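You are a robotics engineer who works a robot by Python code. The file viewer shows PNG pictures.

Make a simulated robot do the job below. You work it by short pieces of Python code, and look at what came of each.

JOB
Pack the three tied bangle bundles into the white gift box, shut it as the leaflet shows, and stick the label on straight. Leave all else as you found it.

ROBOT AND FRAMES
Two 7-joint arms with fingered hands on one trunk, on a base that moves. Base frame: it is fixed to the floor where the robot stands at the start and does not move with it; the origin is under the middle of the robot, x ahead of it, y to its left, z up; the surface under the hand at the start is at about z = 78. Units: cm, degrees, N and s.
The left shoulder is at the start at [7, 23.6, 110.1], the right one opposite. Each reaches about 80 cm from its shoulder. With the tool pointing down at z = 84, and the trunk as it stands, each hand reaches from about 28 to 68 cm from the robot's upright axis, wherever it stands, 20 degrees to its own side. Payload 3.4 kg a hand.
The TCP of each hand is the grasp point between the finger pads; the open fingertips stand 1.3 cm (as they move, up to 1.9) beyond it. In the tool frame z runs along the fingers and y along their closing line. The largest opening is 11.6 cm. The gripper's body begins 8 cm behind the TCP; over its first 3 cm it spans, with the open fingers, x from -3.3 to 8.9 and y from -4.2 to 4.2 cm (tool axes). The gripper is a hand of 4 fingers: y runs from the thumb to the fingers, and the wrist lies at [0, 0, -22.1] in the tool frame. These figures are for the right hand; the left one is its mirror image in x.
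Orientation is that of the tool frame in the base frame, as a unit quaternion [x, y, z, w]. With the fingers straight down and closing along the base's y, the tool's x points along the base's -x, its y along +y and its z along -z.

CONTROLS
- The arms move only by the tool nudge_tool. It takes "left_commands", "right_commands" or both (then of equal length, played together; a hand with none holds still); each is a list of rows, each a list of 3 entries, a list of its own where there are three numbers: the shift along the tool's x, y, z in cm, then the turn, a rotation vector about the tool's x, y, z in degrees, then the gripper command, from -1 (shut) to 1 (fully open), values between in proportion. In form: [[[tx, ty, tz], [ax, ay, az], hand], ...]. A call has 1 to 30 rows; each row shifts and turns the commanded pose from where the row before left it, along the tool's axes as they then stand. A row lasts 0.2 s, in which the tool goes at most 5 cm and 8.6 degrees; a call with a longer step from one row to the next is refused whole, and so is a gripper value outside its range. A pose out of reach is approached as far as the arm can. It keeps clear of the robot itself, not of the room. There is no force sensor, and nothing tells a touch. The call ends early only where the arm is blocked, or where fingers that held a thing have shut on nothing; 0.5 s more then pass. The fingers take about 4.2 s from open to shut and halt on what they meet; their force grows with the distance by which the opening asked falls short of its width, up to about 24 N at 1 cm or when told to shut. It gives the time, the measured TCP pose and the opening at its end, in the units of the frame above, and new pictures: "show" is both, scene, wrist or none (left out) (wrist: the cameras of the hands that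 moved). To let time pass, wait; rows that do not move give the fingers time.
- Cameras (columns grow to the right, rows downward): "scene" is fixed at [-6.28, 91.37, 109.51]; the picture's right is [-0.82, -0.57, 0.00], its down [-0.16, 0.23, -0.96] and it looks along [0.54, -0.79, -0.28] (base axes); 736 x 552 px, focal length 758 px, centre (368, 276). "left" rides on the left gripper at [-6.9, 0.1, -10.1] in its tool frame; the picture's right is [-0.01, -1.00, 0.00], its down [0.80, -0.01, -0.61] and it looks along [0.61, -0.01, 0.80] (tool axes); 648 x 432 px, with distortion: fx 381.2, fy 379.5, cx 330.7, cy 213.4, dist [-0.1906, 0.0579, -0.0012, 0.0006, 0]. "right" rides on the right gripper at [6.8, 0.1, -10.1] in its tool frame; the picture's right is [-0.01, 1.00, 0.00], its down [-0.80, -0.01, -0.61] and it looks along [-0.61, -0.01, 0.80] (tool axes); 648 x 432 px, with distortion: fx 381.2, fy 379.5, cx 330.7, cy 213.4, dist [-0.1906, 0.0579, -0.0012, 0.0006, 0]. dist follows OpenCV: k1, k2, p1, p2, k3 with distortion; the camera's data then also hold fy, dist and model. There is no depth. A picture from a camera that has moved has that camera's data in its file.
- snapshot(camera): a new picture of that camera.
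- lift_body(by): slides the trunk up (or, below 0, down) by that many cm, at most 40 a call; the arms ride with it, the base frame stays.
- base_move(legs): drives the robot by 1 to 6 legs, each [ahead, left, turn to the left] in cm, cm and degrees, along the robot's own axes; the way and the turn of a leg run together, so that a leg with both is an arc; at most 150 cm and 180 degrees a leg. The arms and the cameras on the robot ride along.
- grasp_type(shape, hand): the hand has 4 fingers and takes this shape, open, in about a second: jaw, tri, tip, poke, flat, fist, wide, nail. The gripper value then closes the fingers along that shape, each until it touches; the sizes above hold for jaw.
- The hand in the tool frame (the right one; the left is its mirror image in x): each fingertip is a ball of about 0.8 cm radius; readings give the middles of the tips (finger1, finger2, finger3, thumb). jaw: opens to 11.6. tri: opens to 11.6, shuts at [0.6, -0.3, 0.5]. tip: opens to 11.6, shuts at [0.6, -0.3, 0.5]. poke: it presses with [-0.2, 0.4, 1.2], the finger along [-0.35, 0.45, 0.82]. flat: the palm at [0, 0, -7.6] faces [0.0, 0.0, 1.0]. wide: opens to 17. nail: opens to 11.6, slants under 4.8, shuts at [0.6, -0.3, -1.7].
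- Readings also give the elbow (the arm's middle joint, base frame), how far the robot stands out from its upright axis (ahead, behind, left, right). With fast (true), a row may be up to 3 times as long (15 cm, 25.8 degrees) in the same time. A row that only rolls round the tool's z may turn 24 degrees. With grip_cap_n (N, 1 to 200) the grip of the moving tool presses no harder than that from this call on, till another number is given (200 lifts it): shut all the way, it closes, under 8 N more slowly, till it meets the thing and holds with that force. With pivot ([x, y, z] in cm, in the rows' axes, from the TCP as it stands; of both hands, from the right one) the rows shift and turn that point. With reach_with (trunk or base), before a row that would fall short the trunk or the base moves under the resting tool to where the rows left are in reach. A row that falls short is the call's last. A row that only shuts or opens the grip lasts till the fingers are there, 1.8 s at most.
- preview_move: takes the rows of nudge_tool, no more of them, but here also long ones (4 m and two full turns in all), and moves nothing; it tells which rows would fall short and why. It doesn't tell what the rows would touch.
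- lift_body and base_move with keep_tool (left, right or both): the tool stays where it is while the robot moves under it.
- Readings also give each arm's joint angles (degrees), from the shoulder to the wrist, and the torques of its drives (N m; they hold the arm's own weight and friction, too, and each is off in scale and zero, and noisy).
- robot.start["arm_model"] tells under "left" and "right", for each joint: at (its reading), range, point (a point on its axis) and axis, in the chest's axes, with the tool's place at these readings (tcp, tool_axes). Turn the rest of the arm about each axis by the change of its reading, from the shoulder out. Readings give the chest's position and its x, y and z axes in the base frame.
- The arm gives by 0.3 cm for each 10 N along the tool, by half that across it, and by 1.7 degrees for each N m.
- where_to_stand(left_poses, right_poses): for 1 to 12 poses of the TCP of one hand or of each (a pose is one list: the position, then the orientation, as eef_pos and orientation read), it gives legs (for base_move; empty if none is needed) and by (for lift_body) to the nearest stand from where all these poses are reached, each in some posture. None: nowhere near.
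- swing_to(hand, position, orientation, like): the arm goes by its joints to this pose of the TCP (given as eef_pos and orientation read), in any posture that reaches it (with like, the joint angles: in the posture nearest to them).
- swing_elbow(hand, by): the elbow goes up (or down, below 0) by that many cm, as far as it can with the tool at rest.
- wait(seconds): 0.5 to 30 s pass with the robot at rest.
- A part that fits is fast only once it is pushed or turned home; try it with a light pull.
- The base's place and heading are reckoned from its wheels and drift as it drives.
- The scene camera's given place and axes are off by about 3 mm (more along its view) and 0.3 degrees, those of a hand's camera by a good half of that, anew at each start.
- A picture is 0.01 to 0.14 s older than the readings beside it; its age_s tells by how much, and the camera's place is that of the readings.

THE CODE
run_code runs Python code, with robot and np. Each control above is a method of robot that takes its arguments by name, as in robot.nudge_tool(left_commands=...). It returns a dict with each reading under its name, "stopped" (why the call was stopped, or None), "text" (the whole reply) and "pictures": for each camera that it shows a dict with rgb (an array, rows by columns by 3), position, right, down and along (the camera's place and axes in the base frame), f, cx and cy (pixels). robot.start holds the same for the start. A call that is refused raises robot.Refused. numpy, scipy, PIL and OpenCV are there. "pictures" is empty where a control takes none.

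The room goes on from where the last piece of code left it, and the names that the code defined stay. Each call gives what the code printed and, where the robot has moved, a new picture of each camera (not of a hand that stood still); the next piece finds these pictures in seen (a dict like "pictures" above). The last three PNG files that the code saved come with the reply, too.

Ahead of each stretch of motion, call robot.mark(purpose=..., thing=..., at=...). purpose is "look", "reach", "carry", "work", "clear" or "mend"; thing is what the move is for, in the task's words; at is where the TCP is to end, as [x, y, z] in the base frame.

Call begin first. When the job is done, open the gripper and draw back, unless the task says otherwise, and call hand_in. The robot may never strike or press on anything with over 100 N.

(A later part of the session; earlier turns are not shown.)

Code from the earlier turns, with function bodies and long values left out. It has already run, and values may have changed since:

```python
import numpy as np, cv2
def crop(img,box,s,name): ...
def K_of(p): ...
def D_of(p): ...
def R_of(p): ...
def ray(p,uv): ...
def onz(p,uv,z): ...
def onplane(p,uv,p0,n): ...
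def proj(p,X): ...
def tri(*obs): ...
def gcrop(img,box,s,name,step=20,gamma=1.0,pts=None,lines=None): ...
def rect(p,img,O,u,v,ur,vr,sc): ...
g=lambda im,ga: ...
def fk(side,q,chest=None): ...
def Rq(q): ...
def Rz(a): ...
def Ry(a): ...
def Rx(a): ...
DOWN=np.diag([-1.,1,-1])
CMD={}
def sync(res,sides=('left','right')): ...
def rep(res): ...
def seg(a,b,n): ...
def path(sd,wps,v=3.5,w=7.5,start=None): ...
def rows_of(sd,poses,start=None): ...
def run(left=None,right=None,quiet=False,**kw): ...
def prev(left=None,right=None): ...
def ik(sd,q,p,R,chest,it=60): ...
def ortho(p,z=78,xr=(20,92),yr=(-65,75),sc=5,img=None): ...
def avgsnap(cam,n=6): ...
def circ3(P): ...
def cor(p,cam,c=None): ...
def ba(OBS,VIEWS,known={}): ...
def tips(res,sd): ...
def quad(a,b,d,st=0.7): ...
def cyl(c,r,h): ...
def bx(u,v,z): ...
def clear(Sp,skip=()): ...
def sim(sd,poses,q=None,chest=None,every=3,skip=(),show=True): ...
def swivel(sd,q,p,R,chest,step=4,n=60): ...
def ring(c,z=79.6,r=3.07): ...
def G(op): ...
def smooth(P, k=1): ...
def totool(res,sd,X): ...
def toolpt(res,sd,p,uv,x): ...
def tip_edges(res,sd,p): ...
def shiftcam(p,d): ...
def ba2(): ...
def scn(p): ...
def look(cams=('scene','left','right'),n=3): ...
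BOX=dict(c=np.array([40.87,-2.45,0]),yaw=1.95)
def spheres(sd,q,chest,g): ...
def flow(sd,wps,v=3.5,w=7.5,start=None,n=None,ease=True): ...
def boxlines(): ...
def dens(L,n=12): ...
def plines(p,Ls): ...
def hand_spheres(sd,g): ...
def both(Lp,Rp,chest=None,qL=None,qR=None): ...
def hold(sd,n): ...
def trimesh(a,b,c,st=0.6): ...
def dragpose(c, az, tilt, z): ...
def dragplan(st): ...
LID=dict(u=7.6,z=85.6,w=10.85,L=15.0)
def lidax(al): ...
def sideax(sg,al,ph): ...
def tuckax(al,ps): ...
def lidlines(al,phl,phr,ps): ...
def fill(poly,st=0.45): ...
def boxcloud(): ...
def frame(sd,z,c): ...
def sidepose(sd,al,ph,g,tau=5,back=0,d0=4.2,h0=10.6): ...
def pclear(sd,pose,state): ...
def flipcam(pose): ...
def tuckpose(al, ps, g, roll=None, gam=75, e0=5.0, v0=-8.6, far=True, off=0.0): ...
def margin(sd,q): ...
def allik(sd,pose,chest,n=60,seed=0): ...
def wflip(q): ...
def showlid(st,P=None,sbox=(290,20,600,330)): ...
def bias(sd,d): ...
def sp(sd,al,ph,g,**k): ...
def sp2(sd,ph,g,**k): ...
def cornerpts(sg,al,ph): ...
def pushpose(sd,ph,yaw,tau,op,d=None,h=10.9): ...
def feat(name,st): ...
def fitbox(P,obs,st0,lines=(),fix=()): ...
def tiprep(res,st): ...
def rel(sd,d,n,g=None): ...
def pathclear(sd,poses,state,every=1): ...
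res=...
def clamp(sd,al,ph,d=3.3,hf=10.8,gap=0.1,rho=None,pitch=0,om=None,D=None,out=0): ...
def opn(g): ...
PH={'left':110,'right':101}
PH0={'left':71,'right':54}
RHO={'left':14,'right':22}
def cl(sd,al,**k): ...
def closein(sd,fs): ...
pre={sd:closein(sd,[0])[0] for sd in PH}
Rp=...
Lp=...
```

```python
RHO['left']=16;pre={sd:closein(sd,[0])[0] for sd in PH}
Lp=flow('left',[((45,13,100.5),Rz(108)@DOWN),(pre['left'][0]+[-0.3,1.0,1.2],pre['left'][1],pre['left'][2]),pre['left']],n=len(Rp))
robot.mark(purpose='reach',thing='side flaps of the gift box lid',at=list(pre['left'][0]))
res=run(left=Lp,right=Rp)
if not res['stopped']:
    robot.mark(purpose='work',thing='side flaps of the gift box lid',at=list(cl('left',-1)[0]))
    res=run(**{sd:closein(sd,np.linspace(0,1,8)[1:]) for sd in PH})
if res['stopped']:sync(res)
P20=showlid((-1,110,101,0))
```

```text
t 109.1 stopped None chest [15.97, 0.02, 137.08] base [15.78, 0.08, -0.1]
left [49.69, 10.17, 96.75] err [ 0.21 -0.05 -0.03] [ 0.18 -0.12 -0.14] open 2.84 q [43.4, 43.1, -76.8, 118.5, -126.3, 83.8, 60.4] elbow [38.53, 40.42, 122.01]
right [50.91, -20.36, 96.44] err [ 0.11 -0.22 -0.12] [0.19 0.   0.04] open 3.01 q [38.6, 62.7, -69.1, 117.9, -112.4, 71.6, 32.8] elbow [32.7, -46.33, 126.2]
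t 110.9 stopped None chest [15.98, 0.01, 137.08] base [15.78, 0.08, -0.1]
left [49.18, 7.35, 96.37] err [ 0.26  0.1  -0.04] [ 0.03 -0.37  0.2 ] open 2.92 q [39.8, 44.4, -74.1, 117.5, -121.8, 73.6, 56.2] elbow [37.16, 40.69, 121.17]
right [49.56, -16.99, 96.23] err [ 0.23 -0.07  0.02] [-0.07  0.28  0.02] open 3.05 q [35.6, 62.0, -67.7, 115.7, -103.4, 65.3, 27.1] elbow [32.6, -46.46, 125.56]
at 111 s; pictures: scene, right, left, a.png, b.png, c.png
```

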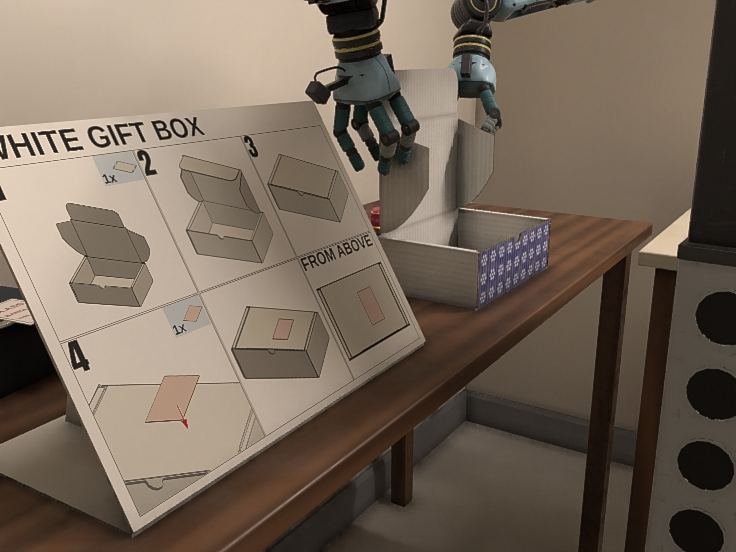

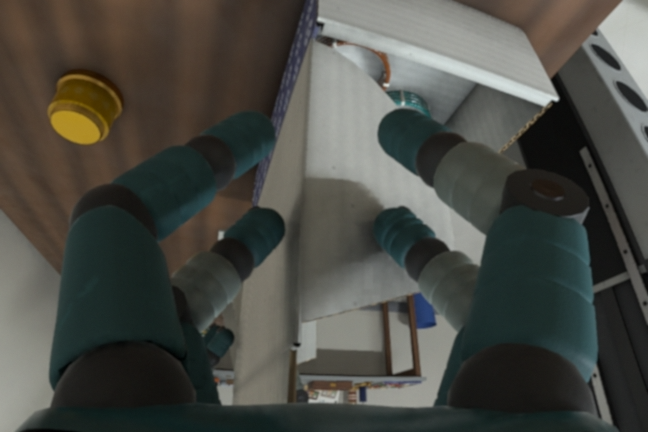

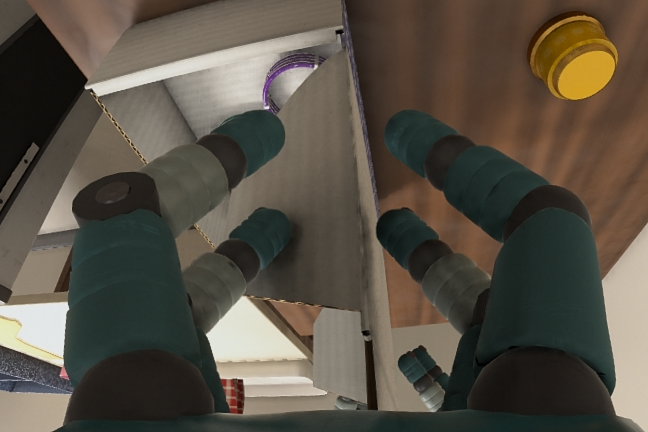

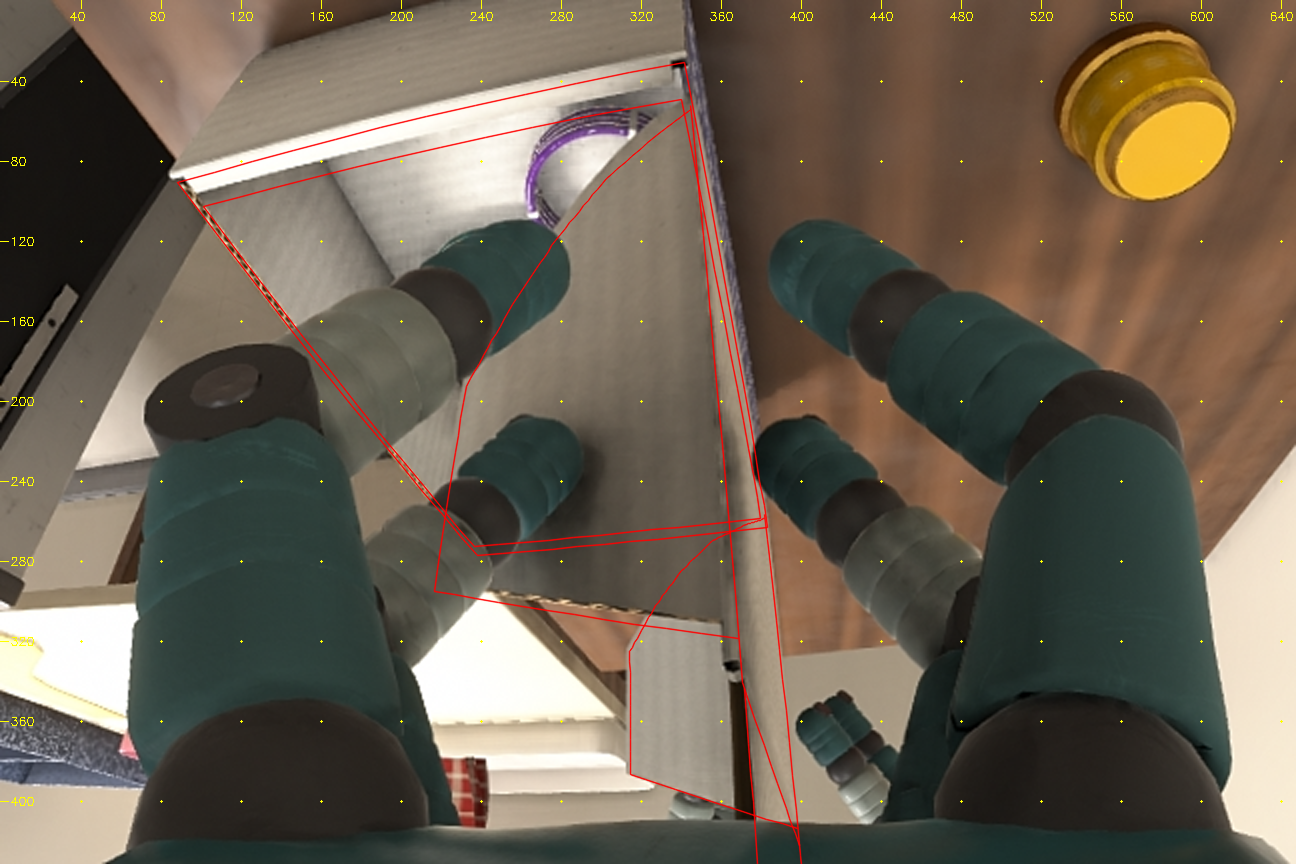

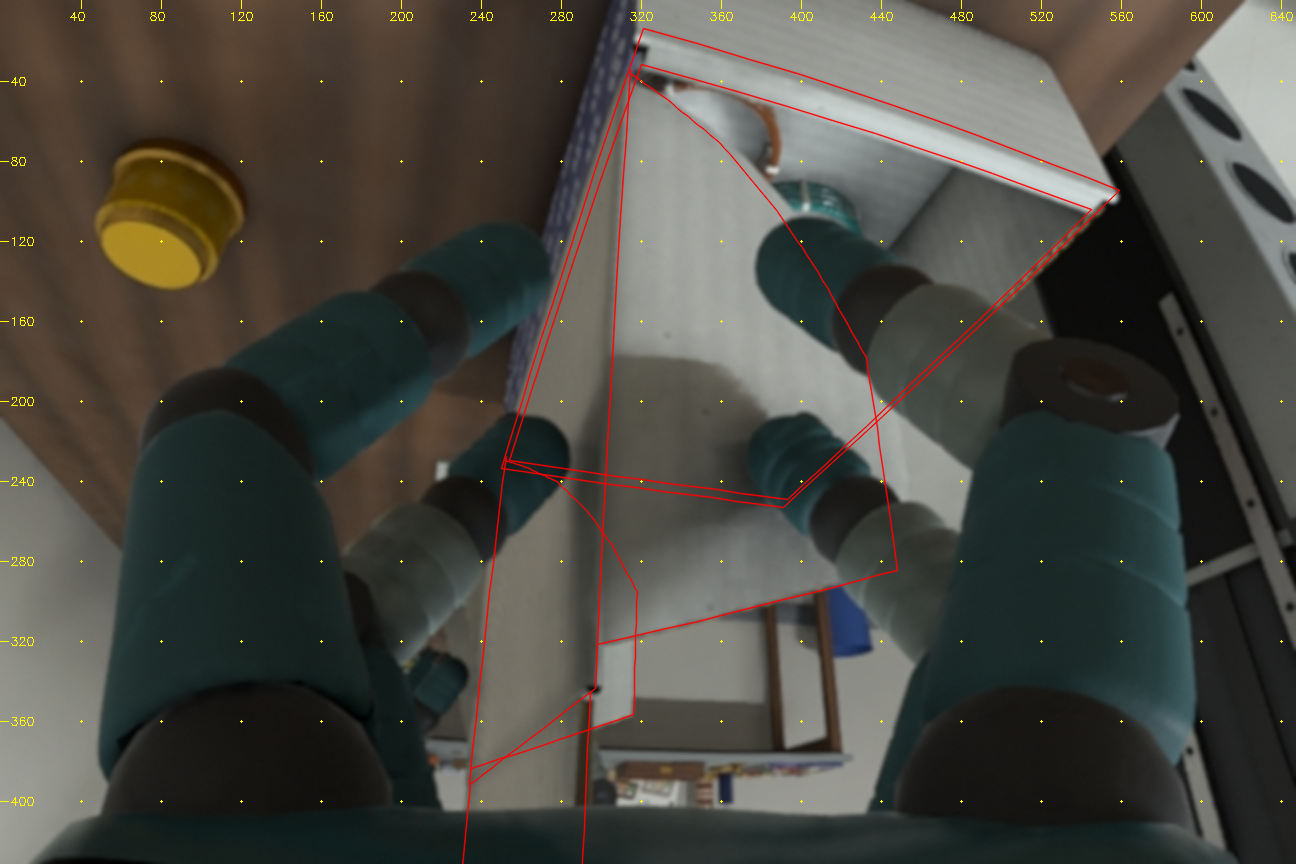

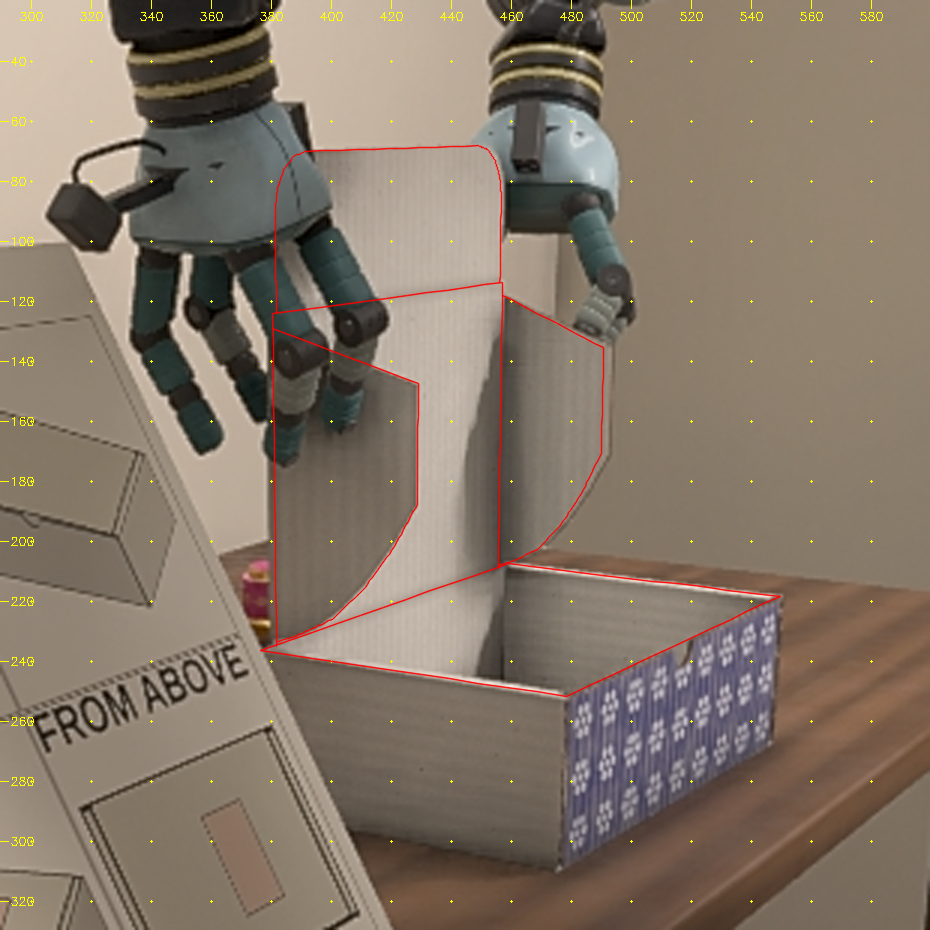

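```python
BOX['c']=np.array([42.0,-4.68,0]);PH['right']=103
bias('left',[0.12,0,0]);bias('right',[0.12,-0.05,0])
robot.mark(purpose='work',thing='lid of the white gift box',at=list(cl('left',60)[0]))
res=run(**{sd:[cl(sd,a) for a in (1,4,8,12,16,20,24,28,31)] for sd in PH})
if res['stopped']:sync(res)
P21=showlid((31,109,99,0))
```

```text
t 113.3 stopped None chest [15.92, 0.02, 137.08] base [15.78, 0.08, -0.1]
left [43.98, 7.35, 93.39] err [ 0.19  0.02 -0.06] [-0.08  0.11  0.09] open 3.33 q [30.7, 48.6, -80.0, 126.5, -142.9, 67.8, 65.9] elbow [33.83, 42.19, 120.08]
right [44.17, -16.89, 93.38] err [-0.   -0.07  0.12] [0.11 0.21 0.34] open 3.39 q [25.1, 69.7, -71.7, 126.7, -122.8, 50.6, 37.9] elbow [28.64, -48.4, 126.63]
at 113 s; pictures: scene, right, left, a.png, b.png, c.png
```

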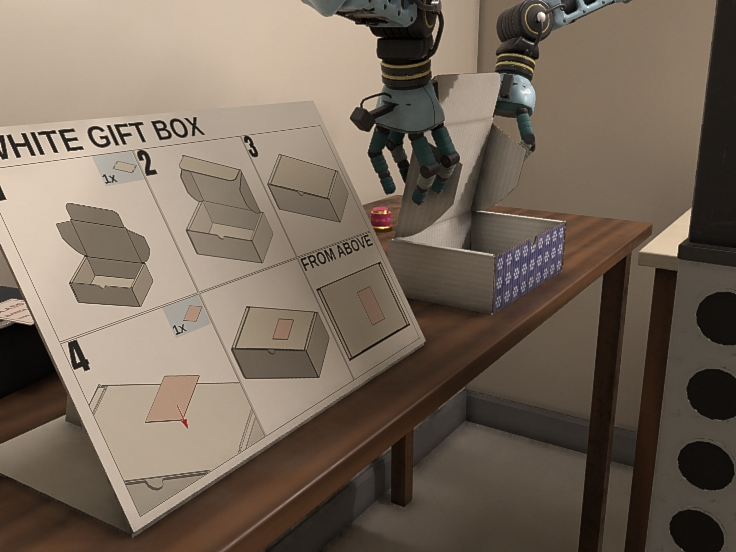

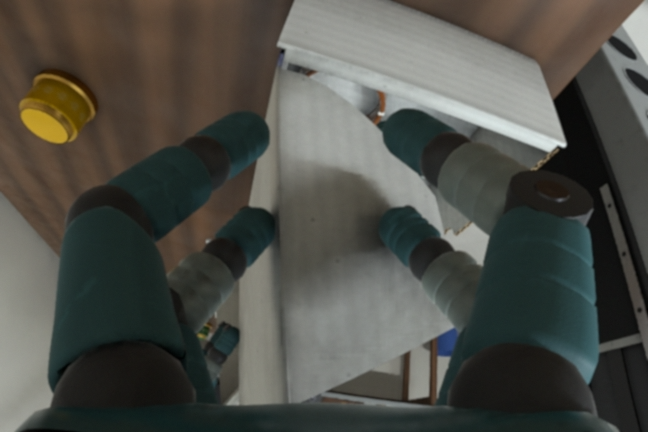

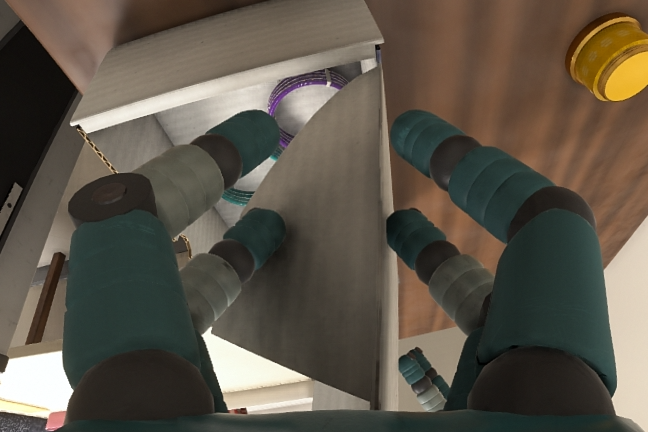

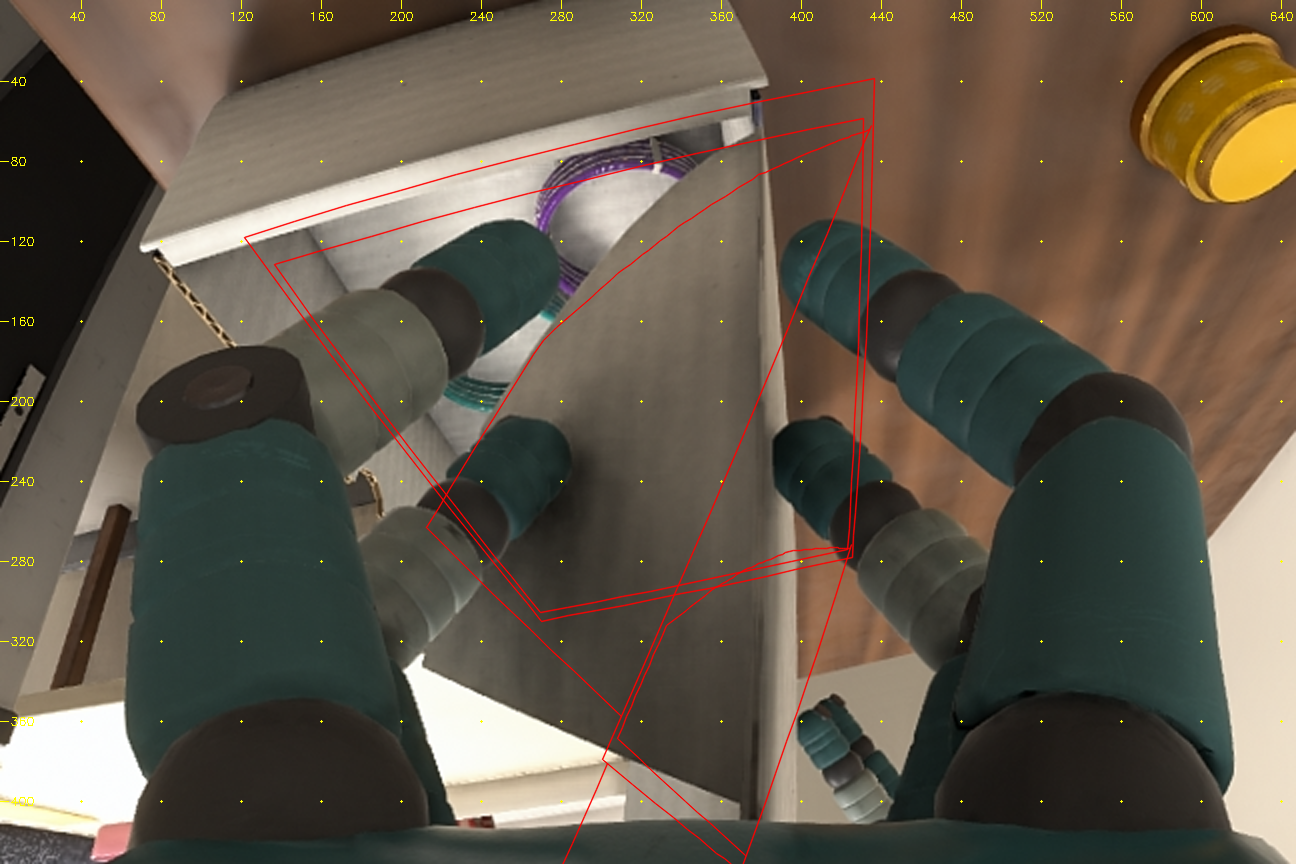

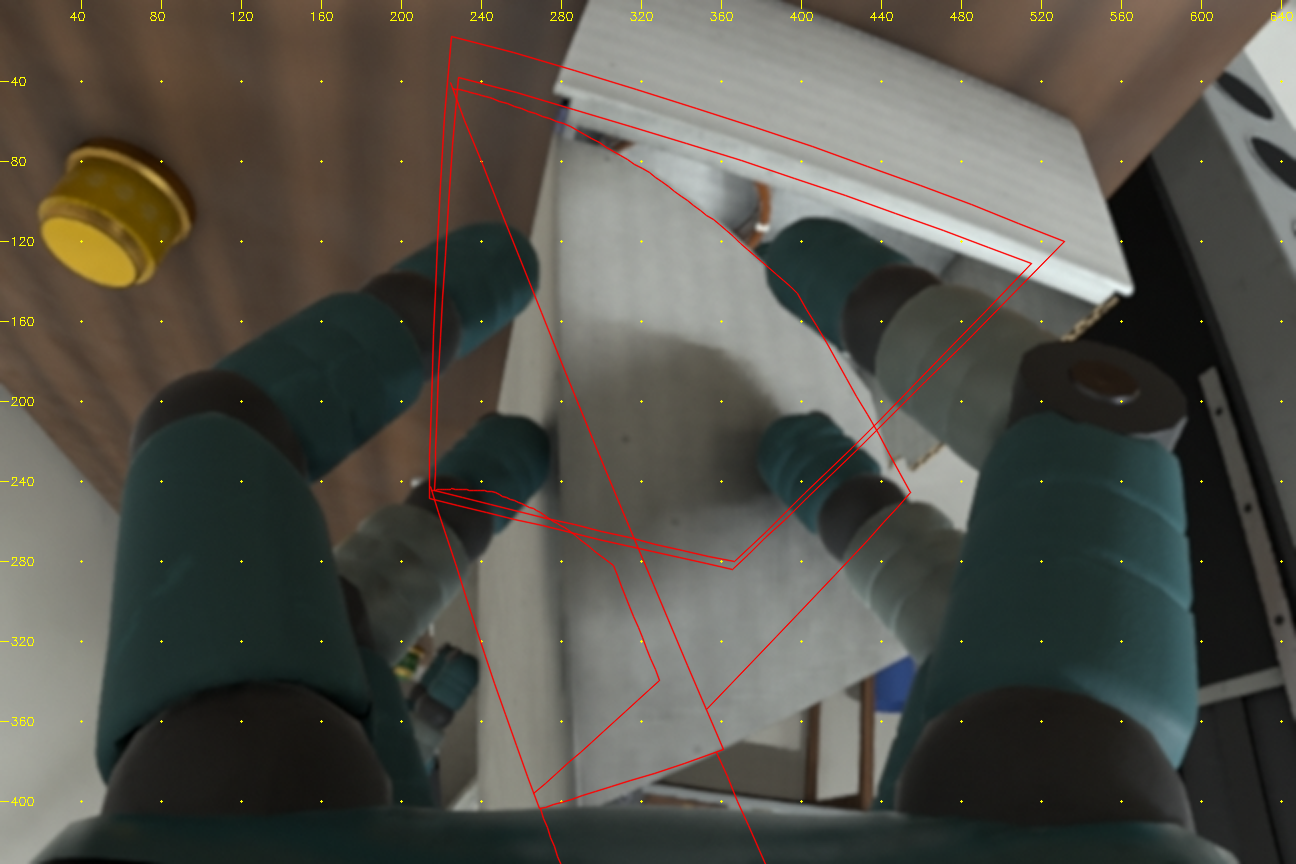

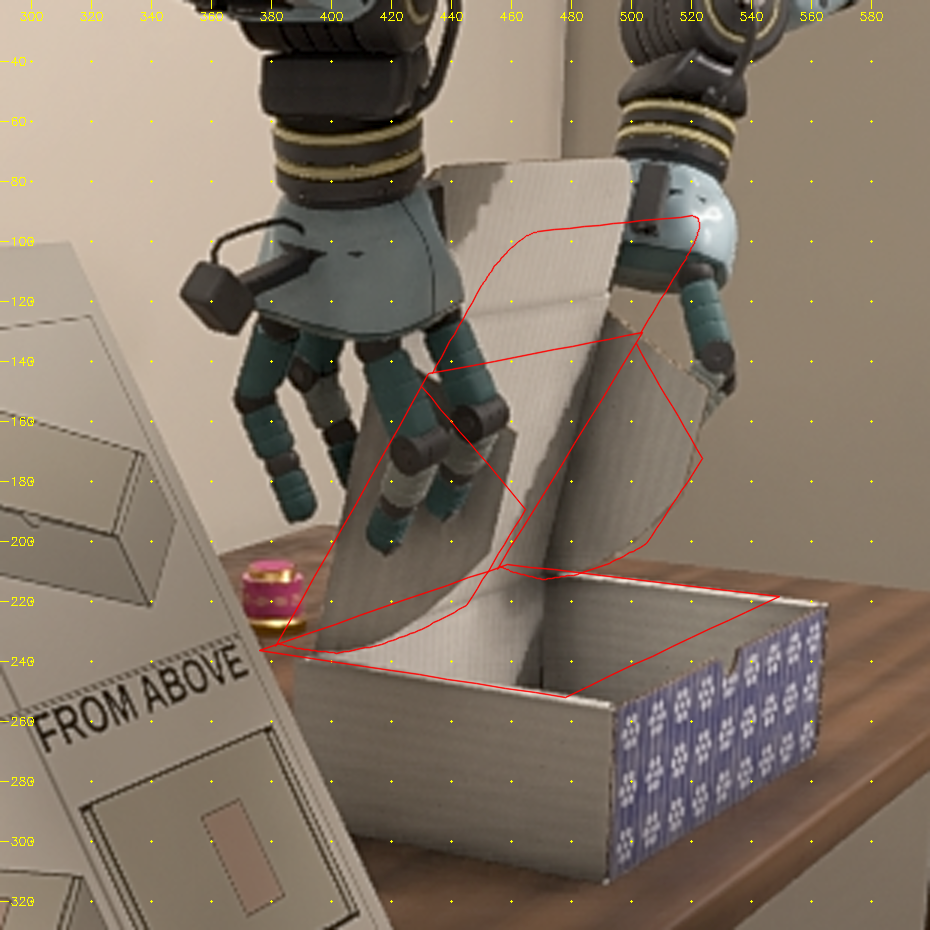

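```python
def tiprep(res,st):
    for sd,sg in (('left',1),('right',-1)):
        O,eh,n,v=lidax(st[0]);C=O+sg*LID['w']*v
        print(sd,np.array([((T-C)@(sg*v),(T-C)@n,(T-C)@eh) for T in tips(res,sd)]).round(2).tolist())
st=fitbox(P21,[('scene','FLT',(494,254.5)),('scene','FRT',(565.5,220.5)),('scene','FLB',(491.5,314)),('scene','FRB',(562,270)),('scene','LTR',(493,118.5)),('scene','LF1',(462,164)),('scene','LF2',(452.5,203.5)),('scene','RF2',(519,180.5)),
 ('left','FLT',(72,124)),('left','BLT',(383,42)),('left','LF1',(211,332)),
 ('right','FRT',(565,146)),('right','BRT',(277,46))],(15,109,99,0))
tiprep(res,st)
for sd in PH:print(res[sd+'_joint torques'],res[sd+'_fingertips'])
P21=showlid(st,P21)
```

```text
box [39.42 -4.17  0.27] state [ 12.92 109.5   66.16   0.  ] res [ 0.5  1.1 -0.7  0.5  0.3  0.5 -0.8  0.7 -0.8 -0.4  0.1  0.6  0.2  0.2  1.3  0.1  0.1 -0.5 -0.1 -2.5 -0.1  0.3 -1.5 -2.7  3.3 -3.1]
left [[2.78, 3.3, 7.49], [-0.79, 3.96, 8.61], [-1.86, -0.98, 8.24], [1.81, -1.51, 6.97]]
right [[4.12, 3.19, 7.24], [0.7, 4.13, 8.8], [-0.73, -0.93, 8.25], [2.63, -1.61, 6.79]]
[6.82, 1.73, 2.57, 3.93, -0.08, -0.32, 0.18] [[-1.96, 2.42, 0.44], [1.84, 2.5, 0.43], [1.99, -2.56, 0.39], [-1.93, -2.51, 0.53]]
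[4.49, 4.27, 2.6, 2.56, 0.19, -0.25, -0.09] [[1.95, 2.55, 0.48], [-1.92, 2.63, 0.48], [-1.84, -2.66, 0.53], [1.88, -2.49, 0.51]]
at 113 s; pictures: a.png, b.png, c.png
```

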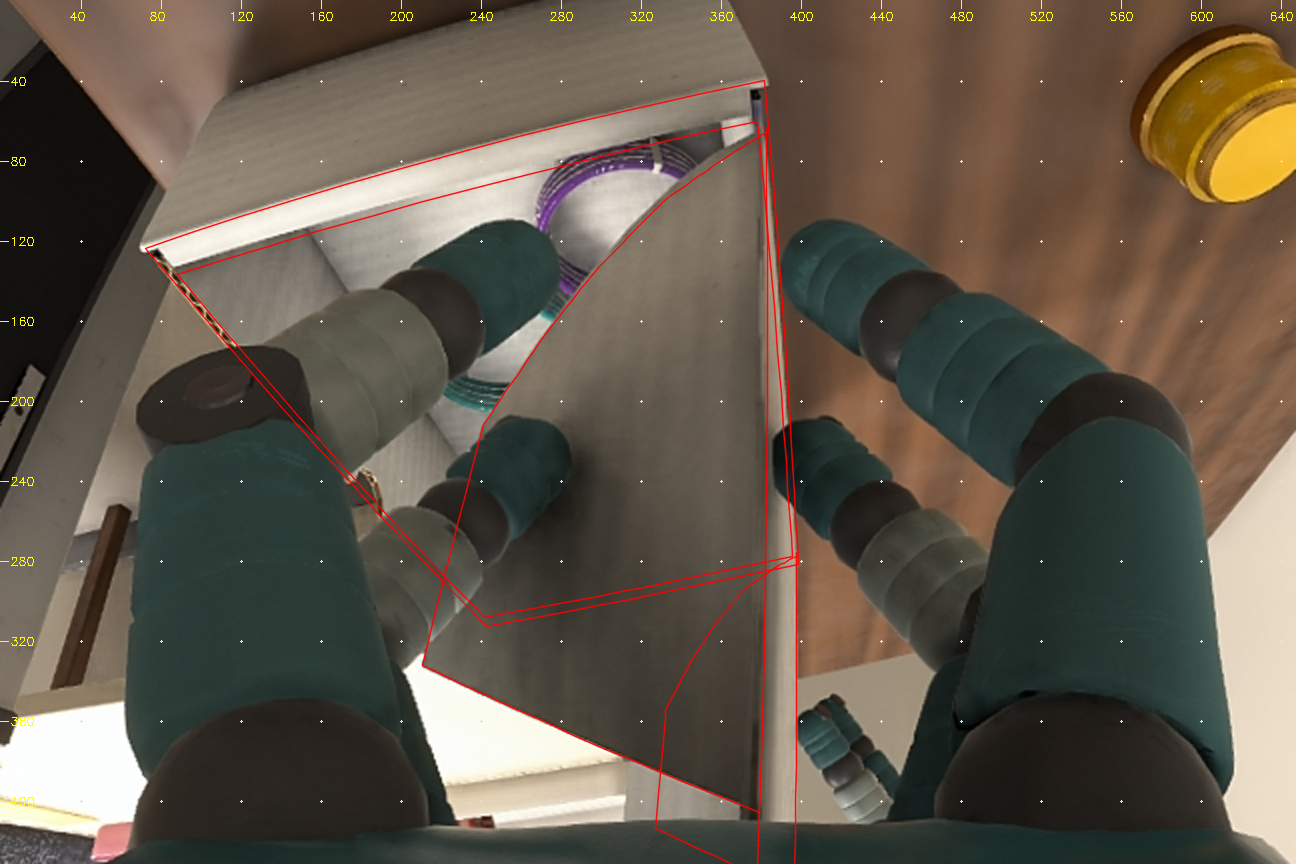

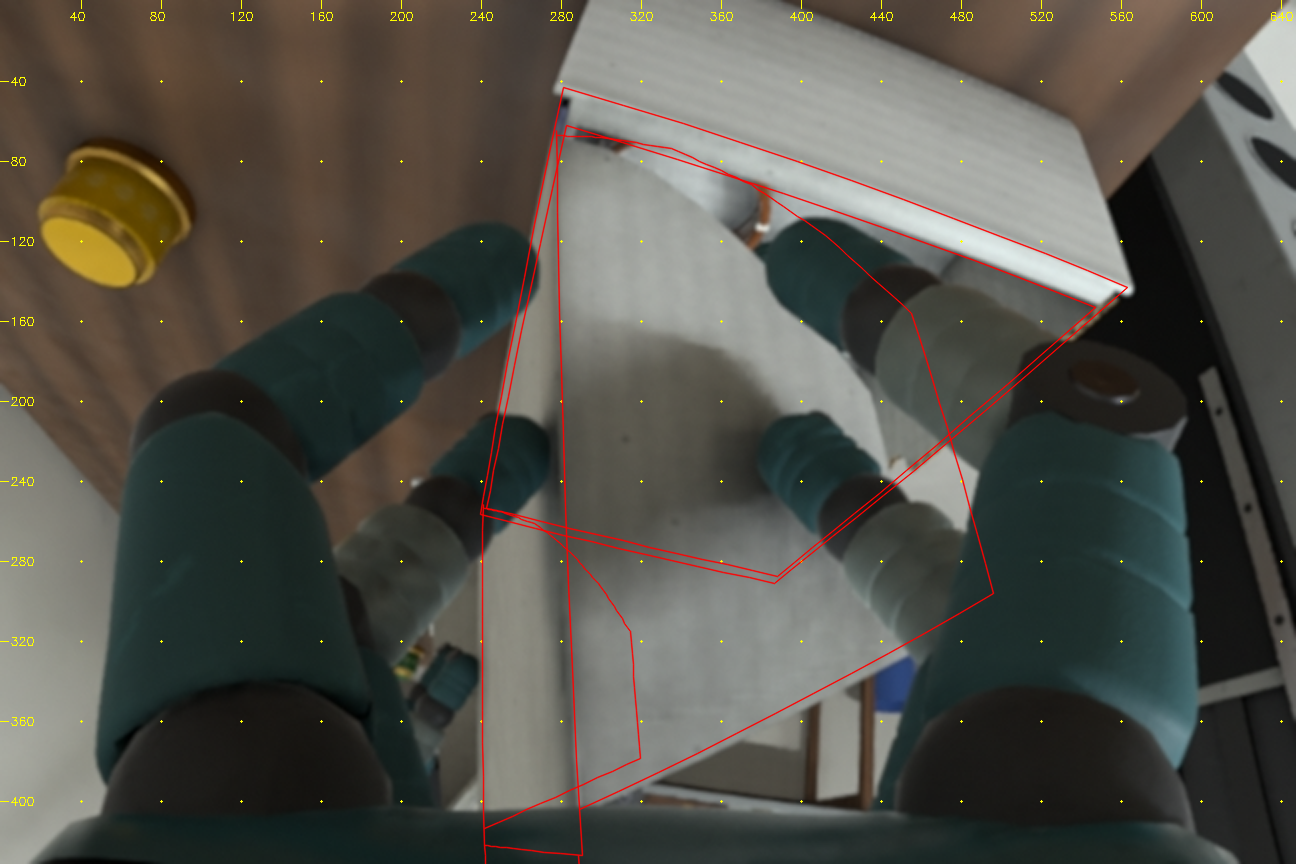

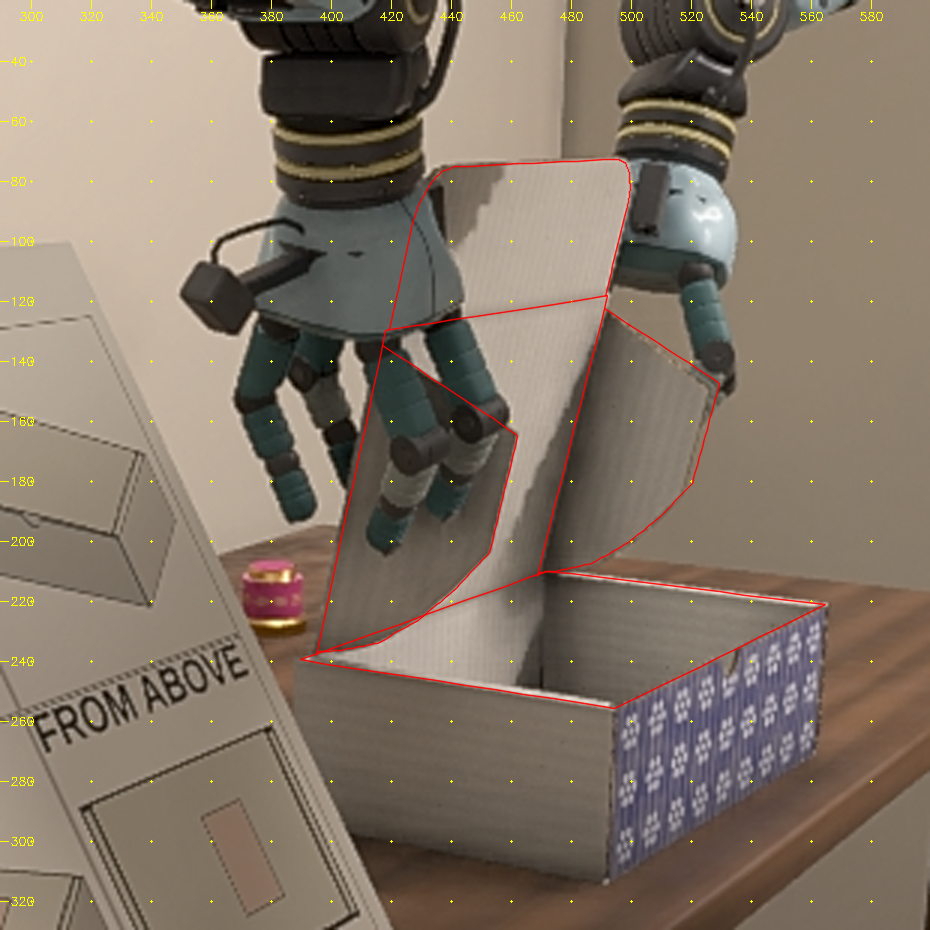

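```python
def clamp(sd,al,ph,d=3.3,hf=10.8,gap=0.0,rho=None,pitch=0,om=None,D=None,out=0,ab=1.15):
    sg=1 if sd=='left' else -1
    C,eh,dd=sideax(sg,al,ph);m=sideax(sg,al,ph+90)[2];O,_,n,v=lidax(al);u=-lidax(0)[2];Z=np.array([0,0,1.])
    F=C+d*dd-0.66*m+hf*eh;pi=np.radians(pitch);w0=u*np.cos(pi)+Z*np.sin(pi);up=Z*np.cos(pi)-u*np.sin(pi)
    s_=((F-C)@n+0.88+gap)/(-(w0@n))
    o=np.arctan2((F-C)@(sg*v)+ab,s_) if om is None else np.radians(om)
    w=w0*np.cos(o)-sg*v*np.sin(o);D=s_/np.cos(o) if D is None else D
    outw=sg*v*np.cos(o)+w0*np.sin(o);r_=np.radians(rho)
    z=-up*np.cos(r_)-outw*np.sin(r_);c=outw*np.cos(r_)-up*np.sin(r_)
    return F+w*D/2+1.9*c-0.5*z+out*sg*v,frame(sd,z,c),G(D-1.6)
PH={'left':115,'right':106};DD={'left':1.8,'right':2.0};RHO={'left':16,'right':20}
def cl(sd,al,hf=12.4,**k): return clamp(sd,al,PH[sd],d=DD[sd],hf=hf,rho=RHO[sd],pitch=np.interp(al,[0,25,60],[8,18,20]),**k)
def closein(sd,fs,al):
    e=cl(sd,al);om=np.degrees(np.arcsin(abs(e[1][:,1]@lidax(0)[3])))
    return [clamp(sd,al,PH0[sd]-15+(PH[sd]-PH0[sd]+15)*f,d=DD[sd]+0.55*np.radians(PH[sd]-PH0[sd])*(1-f),hf=12.4,om=om,D=opn(e[2])+1.6+0.3*(f<0.7),rho=RHO[sd]-3*(1-f),pitch=np.interp(al,[0,25,60],[8,18,20])) for f in fs]
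for sd in PH:
    for al in (5,25,45,60):
        p=cl(sd,al);print(sd,al,p[0],opn(p[2]),pclear(sd,p,(al,PH['left'],PH['right'],0)))
    Pp=flow(sd,closein(sd,[0],5))+closein(sd,[.5,1],5)+[cl(sd,a) for a in np.linspace(5,62,12)];sim(sd,Pp,every=4,skip=('lid','box'));prev(**{sd:Pp})
```

```text
left 5 [46.01  7.96 98.1 ] 1.37 {'lid': (0.1, 16), 'L': (-0.1, 24), 'R': (19.3, 16), 'tuck': (1.2, 22), 'box': (10.7, 8), 'leaf': 3.2, 'table': 18.2}
left 25 [41.96  7.94 96.63] 1.38 {'lid': (0.1, 16), 'L': (-0.1, 24), 'R': (19.3, 16), 'tuck': (1.9, 17), 'box': (9.2, 8), 'leaf': 5.4, 'table': 16.6}
left 45 [38.89  7.94 93.68] 1.65 {'lid': (0.1, 16), 'L': (-0.1, 24), 'R': (19.3, 16), 'tuck': (1.3, 29), 'box': (6.3, 8), 'leaf': 6.7, 'table': 13.6}
left 60 [37.48  7.96 90.9 ] 2.17 {'lid': (0.1, 16), 'L': (-0.1, 24), 'R': (19.3, 16), 'tuck': (1.0, 26), 'box': (3.6, 8), 'leaf': 6.9, 'table': 10.7}
0 [44.25  7.76 94.25] e0.0 [  32   49  -80  127 -141   69   64] elb [ 34.  42. 120.] hand ('leaflet', 2.8) arm ('leaflet', 10.4)
4 [46.09  8.89 98.17] e0.0 [  38   51  -77  131 -134   74   57] elb [ 35.  43. 122.] hand ('leaflet', 2.8) arm ('leaflet', 12.8)
8 [43.84  7.95 97.51] e0.0 [  34   52  -81  135 -145   72   61] elb [ 34.  43. 122.] hand ('leaflet', 4.0) arm ('leaflet', 13.4)
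12 [40.11  7.94 95.12] e0.0 [  27   53  -87  137 -163   70   67] elb [ 31.  44. 120.] hand ('leaflet', 6.3) arm ('leaflet', 14.7)
16 [37.7   7.96 91.52] e1.3 [  78   26 -142  132 -164   60  119] elb [ 47.  34. 130.] hand ('leaflet', 7.0) arm ('leaflet', 13.6)
17 [37.37  7.96 90.51] e1.6 [  81   17 -147  130 -164   59  129] elb [ 48.  30. 131.] hand ('leaflet', 7.2) arm ('leaflet', 13.6)
left left hand would fall short: row 15, 16, 17, 18 (row 15: joint 5 at its end (1 is at the shoulder); short by 1.0 cm and 1.0 degrees; another posture of the arm reaches the last pose; with reach_with the robot looks for a place from which the rows are in reach)
left fingertips at the last pose, as now bent (base frame): [[36.0, 10.1, 88.9], [34.6, 6.7, 89.6], [39.3, 5.4, 91.2], [40.4, 8.9, 90.5]]
right 5 [ 46.14 -16.31  97.98] 1.64 {'lid': (0.1, 0), 'L': (18.4, 0), 'R': (-0.1, 8), 'tuck': (1.2, 1), 'box': (10.5, 24), 'leaf': 34.9, 'table': 17.9}
right 25 [ 42.12 -16.33  96.47] 1.65 {'lid': (0.1, 0), 'L': (18.3, 0), 'R': (-0.1, 8), 'tuck': (1.9, 1), 'box': (8.9, 24), 'leaf': 34.8, 'table': 16.3}
right 45 [ 39.09 -16.37  93.48] 1.94 {'lid': (0.1, 0), 'L': (18.3, 0), 'R': (-0.1, 8), 'tuck': (1.8, 10), 'box': (6.0, 24), 'leaf': 34.8, 'table': 13.3}
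right 60 [ 37.73 -16.41  90.68] 2.49 {'lid': (0.1, 0), 'L': (18.3, 0), 'R': (-0.1, 8), 'tuck': (1.3, 10), 'box': (3.3, 24), 'leaf': 34.7, 'table': 10.3}
0 [ 44.7  -17.1   94.08] e0.0 [  26   70  -71  127 -122   53   38] elb [ 29. -48. 127.] hand ('pots', 22.0) arm ('pots', 34.2)
4 [ 46.43 -17.48  98.07] e0.0 [  32   71  -69  132 -120   61   35] elb [ 30. -49. 128.] hand ('pots', 22.8) arm ('pots', 37.0)
8 [ 43.98 -16.32  97.37] e0.0 [  27   73  -71  136 -131   56   41] elb [ 28. -49. 128.] hand ('pots', 24.8) arm ('pots', 38.3)
12 [ 40.29 -16.35  94.94] e0.0 [  18   75  -76  139 -151   49   50] elb [ 26. -49. 128.] hand ('pots', 27.0) arm ('pots', 39.8)
16 [ 37.94 -16.4   91.3 ] e0.0 [   0   72  -67  135 -164   45   55] elb [ 24. -49. 126.] hand ('pots', 27.7) arm ('pots', 39.5)
17 [ 37.63 -16.42  90.28] e0.0 [ -17   67  -50  133 -164   45   49] elb [ 21. -48. 125.] hand ('pots', 27.6) arm ('pots', 39.3)
right every row is in reach
right fingertips at the last pose, as now bent (base frame): [[36.1, -18.7, 88.5], [34.6, -15.4, 89.4], [39.3, -13.8, 91.1], [40.6, -17.2, 90.2]]
at 113 s; pictures: scene
```

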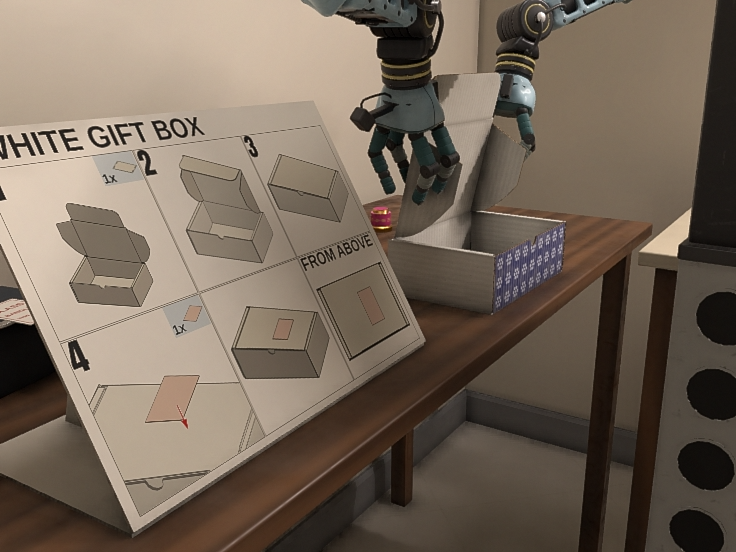

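```python
PIT=lambda al:np.interp(al,[0,25,60],[8,11,8])
def cl(sd,al,hf=12.4,**k): return clamp(sd,al,PH[sd],d=DD[sd],hf=hf,rho=RHO[sd],pitch=PIT(al),**k)
def closein(sd,fs,al):
    e=cl(sd,al);om=np.degrees(np.arcsin(abs(e[1][:,1]@lidax(0)[3])))
    return [clamp(sd,al,PH0[sd]-15+(PH[sd]-PH0[sd]+15)*f,d=DD[sd]+0.55*np.radians(PH[sd]-PH0[sd])*(1-f),hf=12.4,om=om,D=opn(e[2])+1.6+0.35*(f<0.7),rho=RHO[sd]-3*(1-f),pitch=PIT(al)) for f in fs]
A={}
for sd,sg in (('left',1),('right',-1)):
    p0=CMD[sd][0];e=closein(sd,[0],2)[0]
    A[sd]=flow(sd,[(p0+[1.6,sg*1.0,0.15],None),(p0+[2.4,sg*3.1,0.4],None),(e[0]+[0,sg*1.2,0],e[1],e[2])],n=9)
    pathclear(sd,A[sd][4:],(2,71,54,0))
prev(**A)
robot.mark(purpose='mend',thing='hold on the lid and its side flaps',at=list(A['left'][-1][0]))
res=run(**A)
if res['stopped']:sync(res)
P22=showlid((2,71,54,0))
```

```text
left lid [1.4 1.5 1.7 1.7 1.7]
  left L [0.6 1.  1.3 1.5 1.6]
  left tuck [2.8 2.9 3.1 2.8 2.5]
  left leaf [-0.7 -0.7 -0.1  1.2  2. ]
  right lid [2.1 2.2 2.3 2.3 2.3]
  right R [0.6 0.9 1.2 1.4 1.5]
  right tuck [4.2 4.2 3.9 3.4 3.2]
left every row is in reach
left fingertips at the last pose, as now bent (base frame): [[45.7, 13.4, 97.2], [44.3, 10.0, 97.9], [49.1, 8.3, 98.5], [50.3, 11.8, 97.8]]
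right every row is in reach
right fingertips at the last pose, as now bent (base frame): [[46.4, -22.2, 96.9], [44.8, -18.9, 97.8], [49.6, -16.9, 98.5], [51.0, -20.3, 97.6]]
t 115.9 stopped None chest [15.92, 0.02, 137.09] base [15.78, 0.08, -0.1]
left [47.23, 11.07, 98.44] err [-0.01  0.01  0.12] [-0.06 -0.   -0.09] open 1.67 q [40.3, 54.3, -76.9, 130.2, -130.0, 73.7, 53.9] elbow [35.03, 43.97, 123.9]
right [47.98, -19.75, 98.24] err [-0.01 -0.03  0.02] [-0.13  0.11  0.09] open 1.96 q [32.7, 72.2, -66.8, 128.9, -115.1, 61.9, 30.7] elbow [29.25, -49.14, 128.72]
at 116 s; pictures: scene, right, left, a.png, b.png, c.png
```

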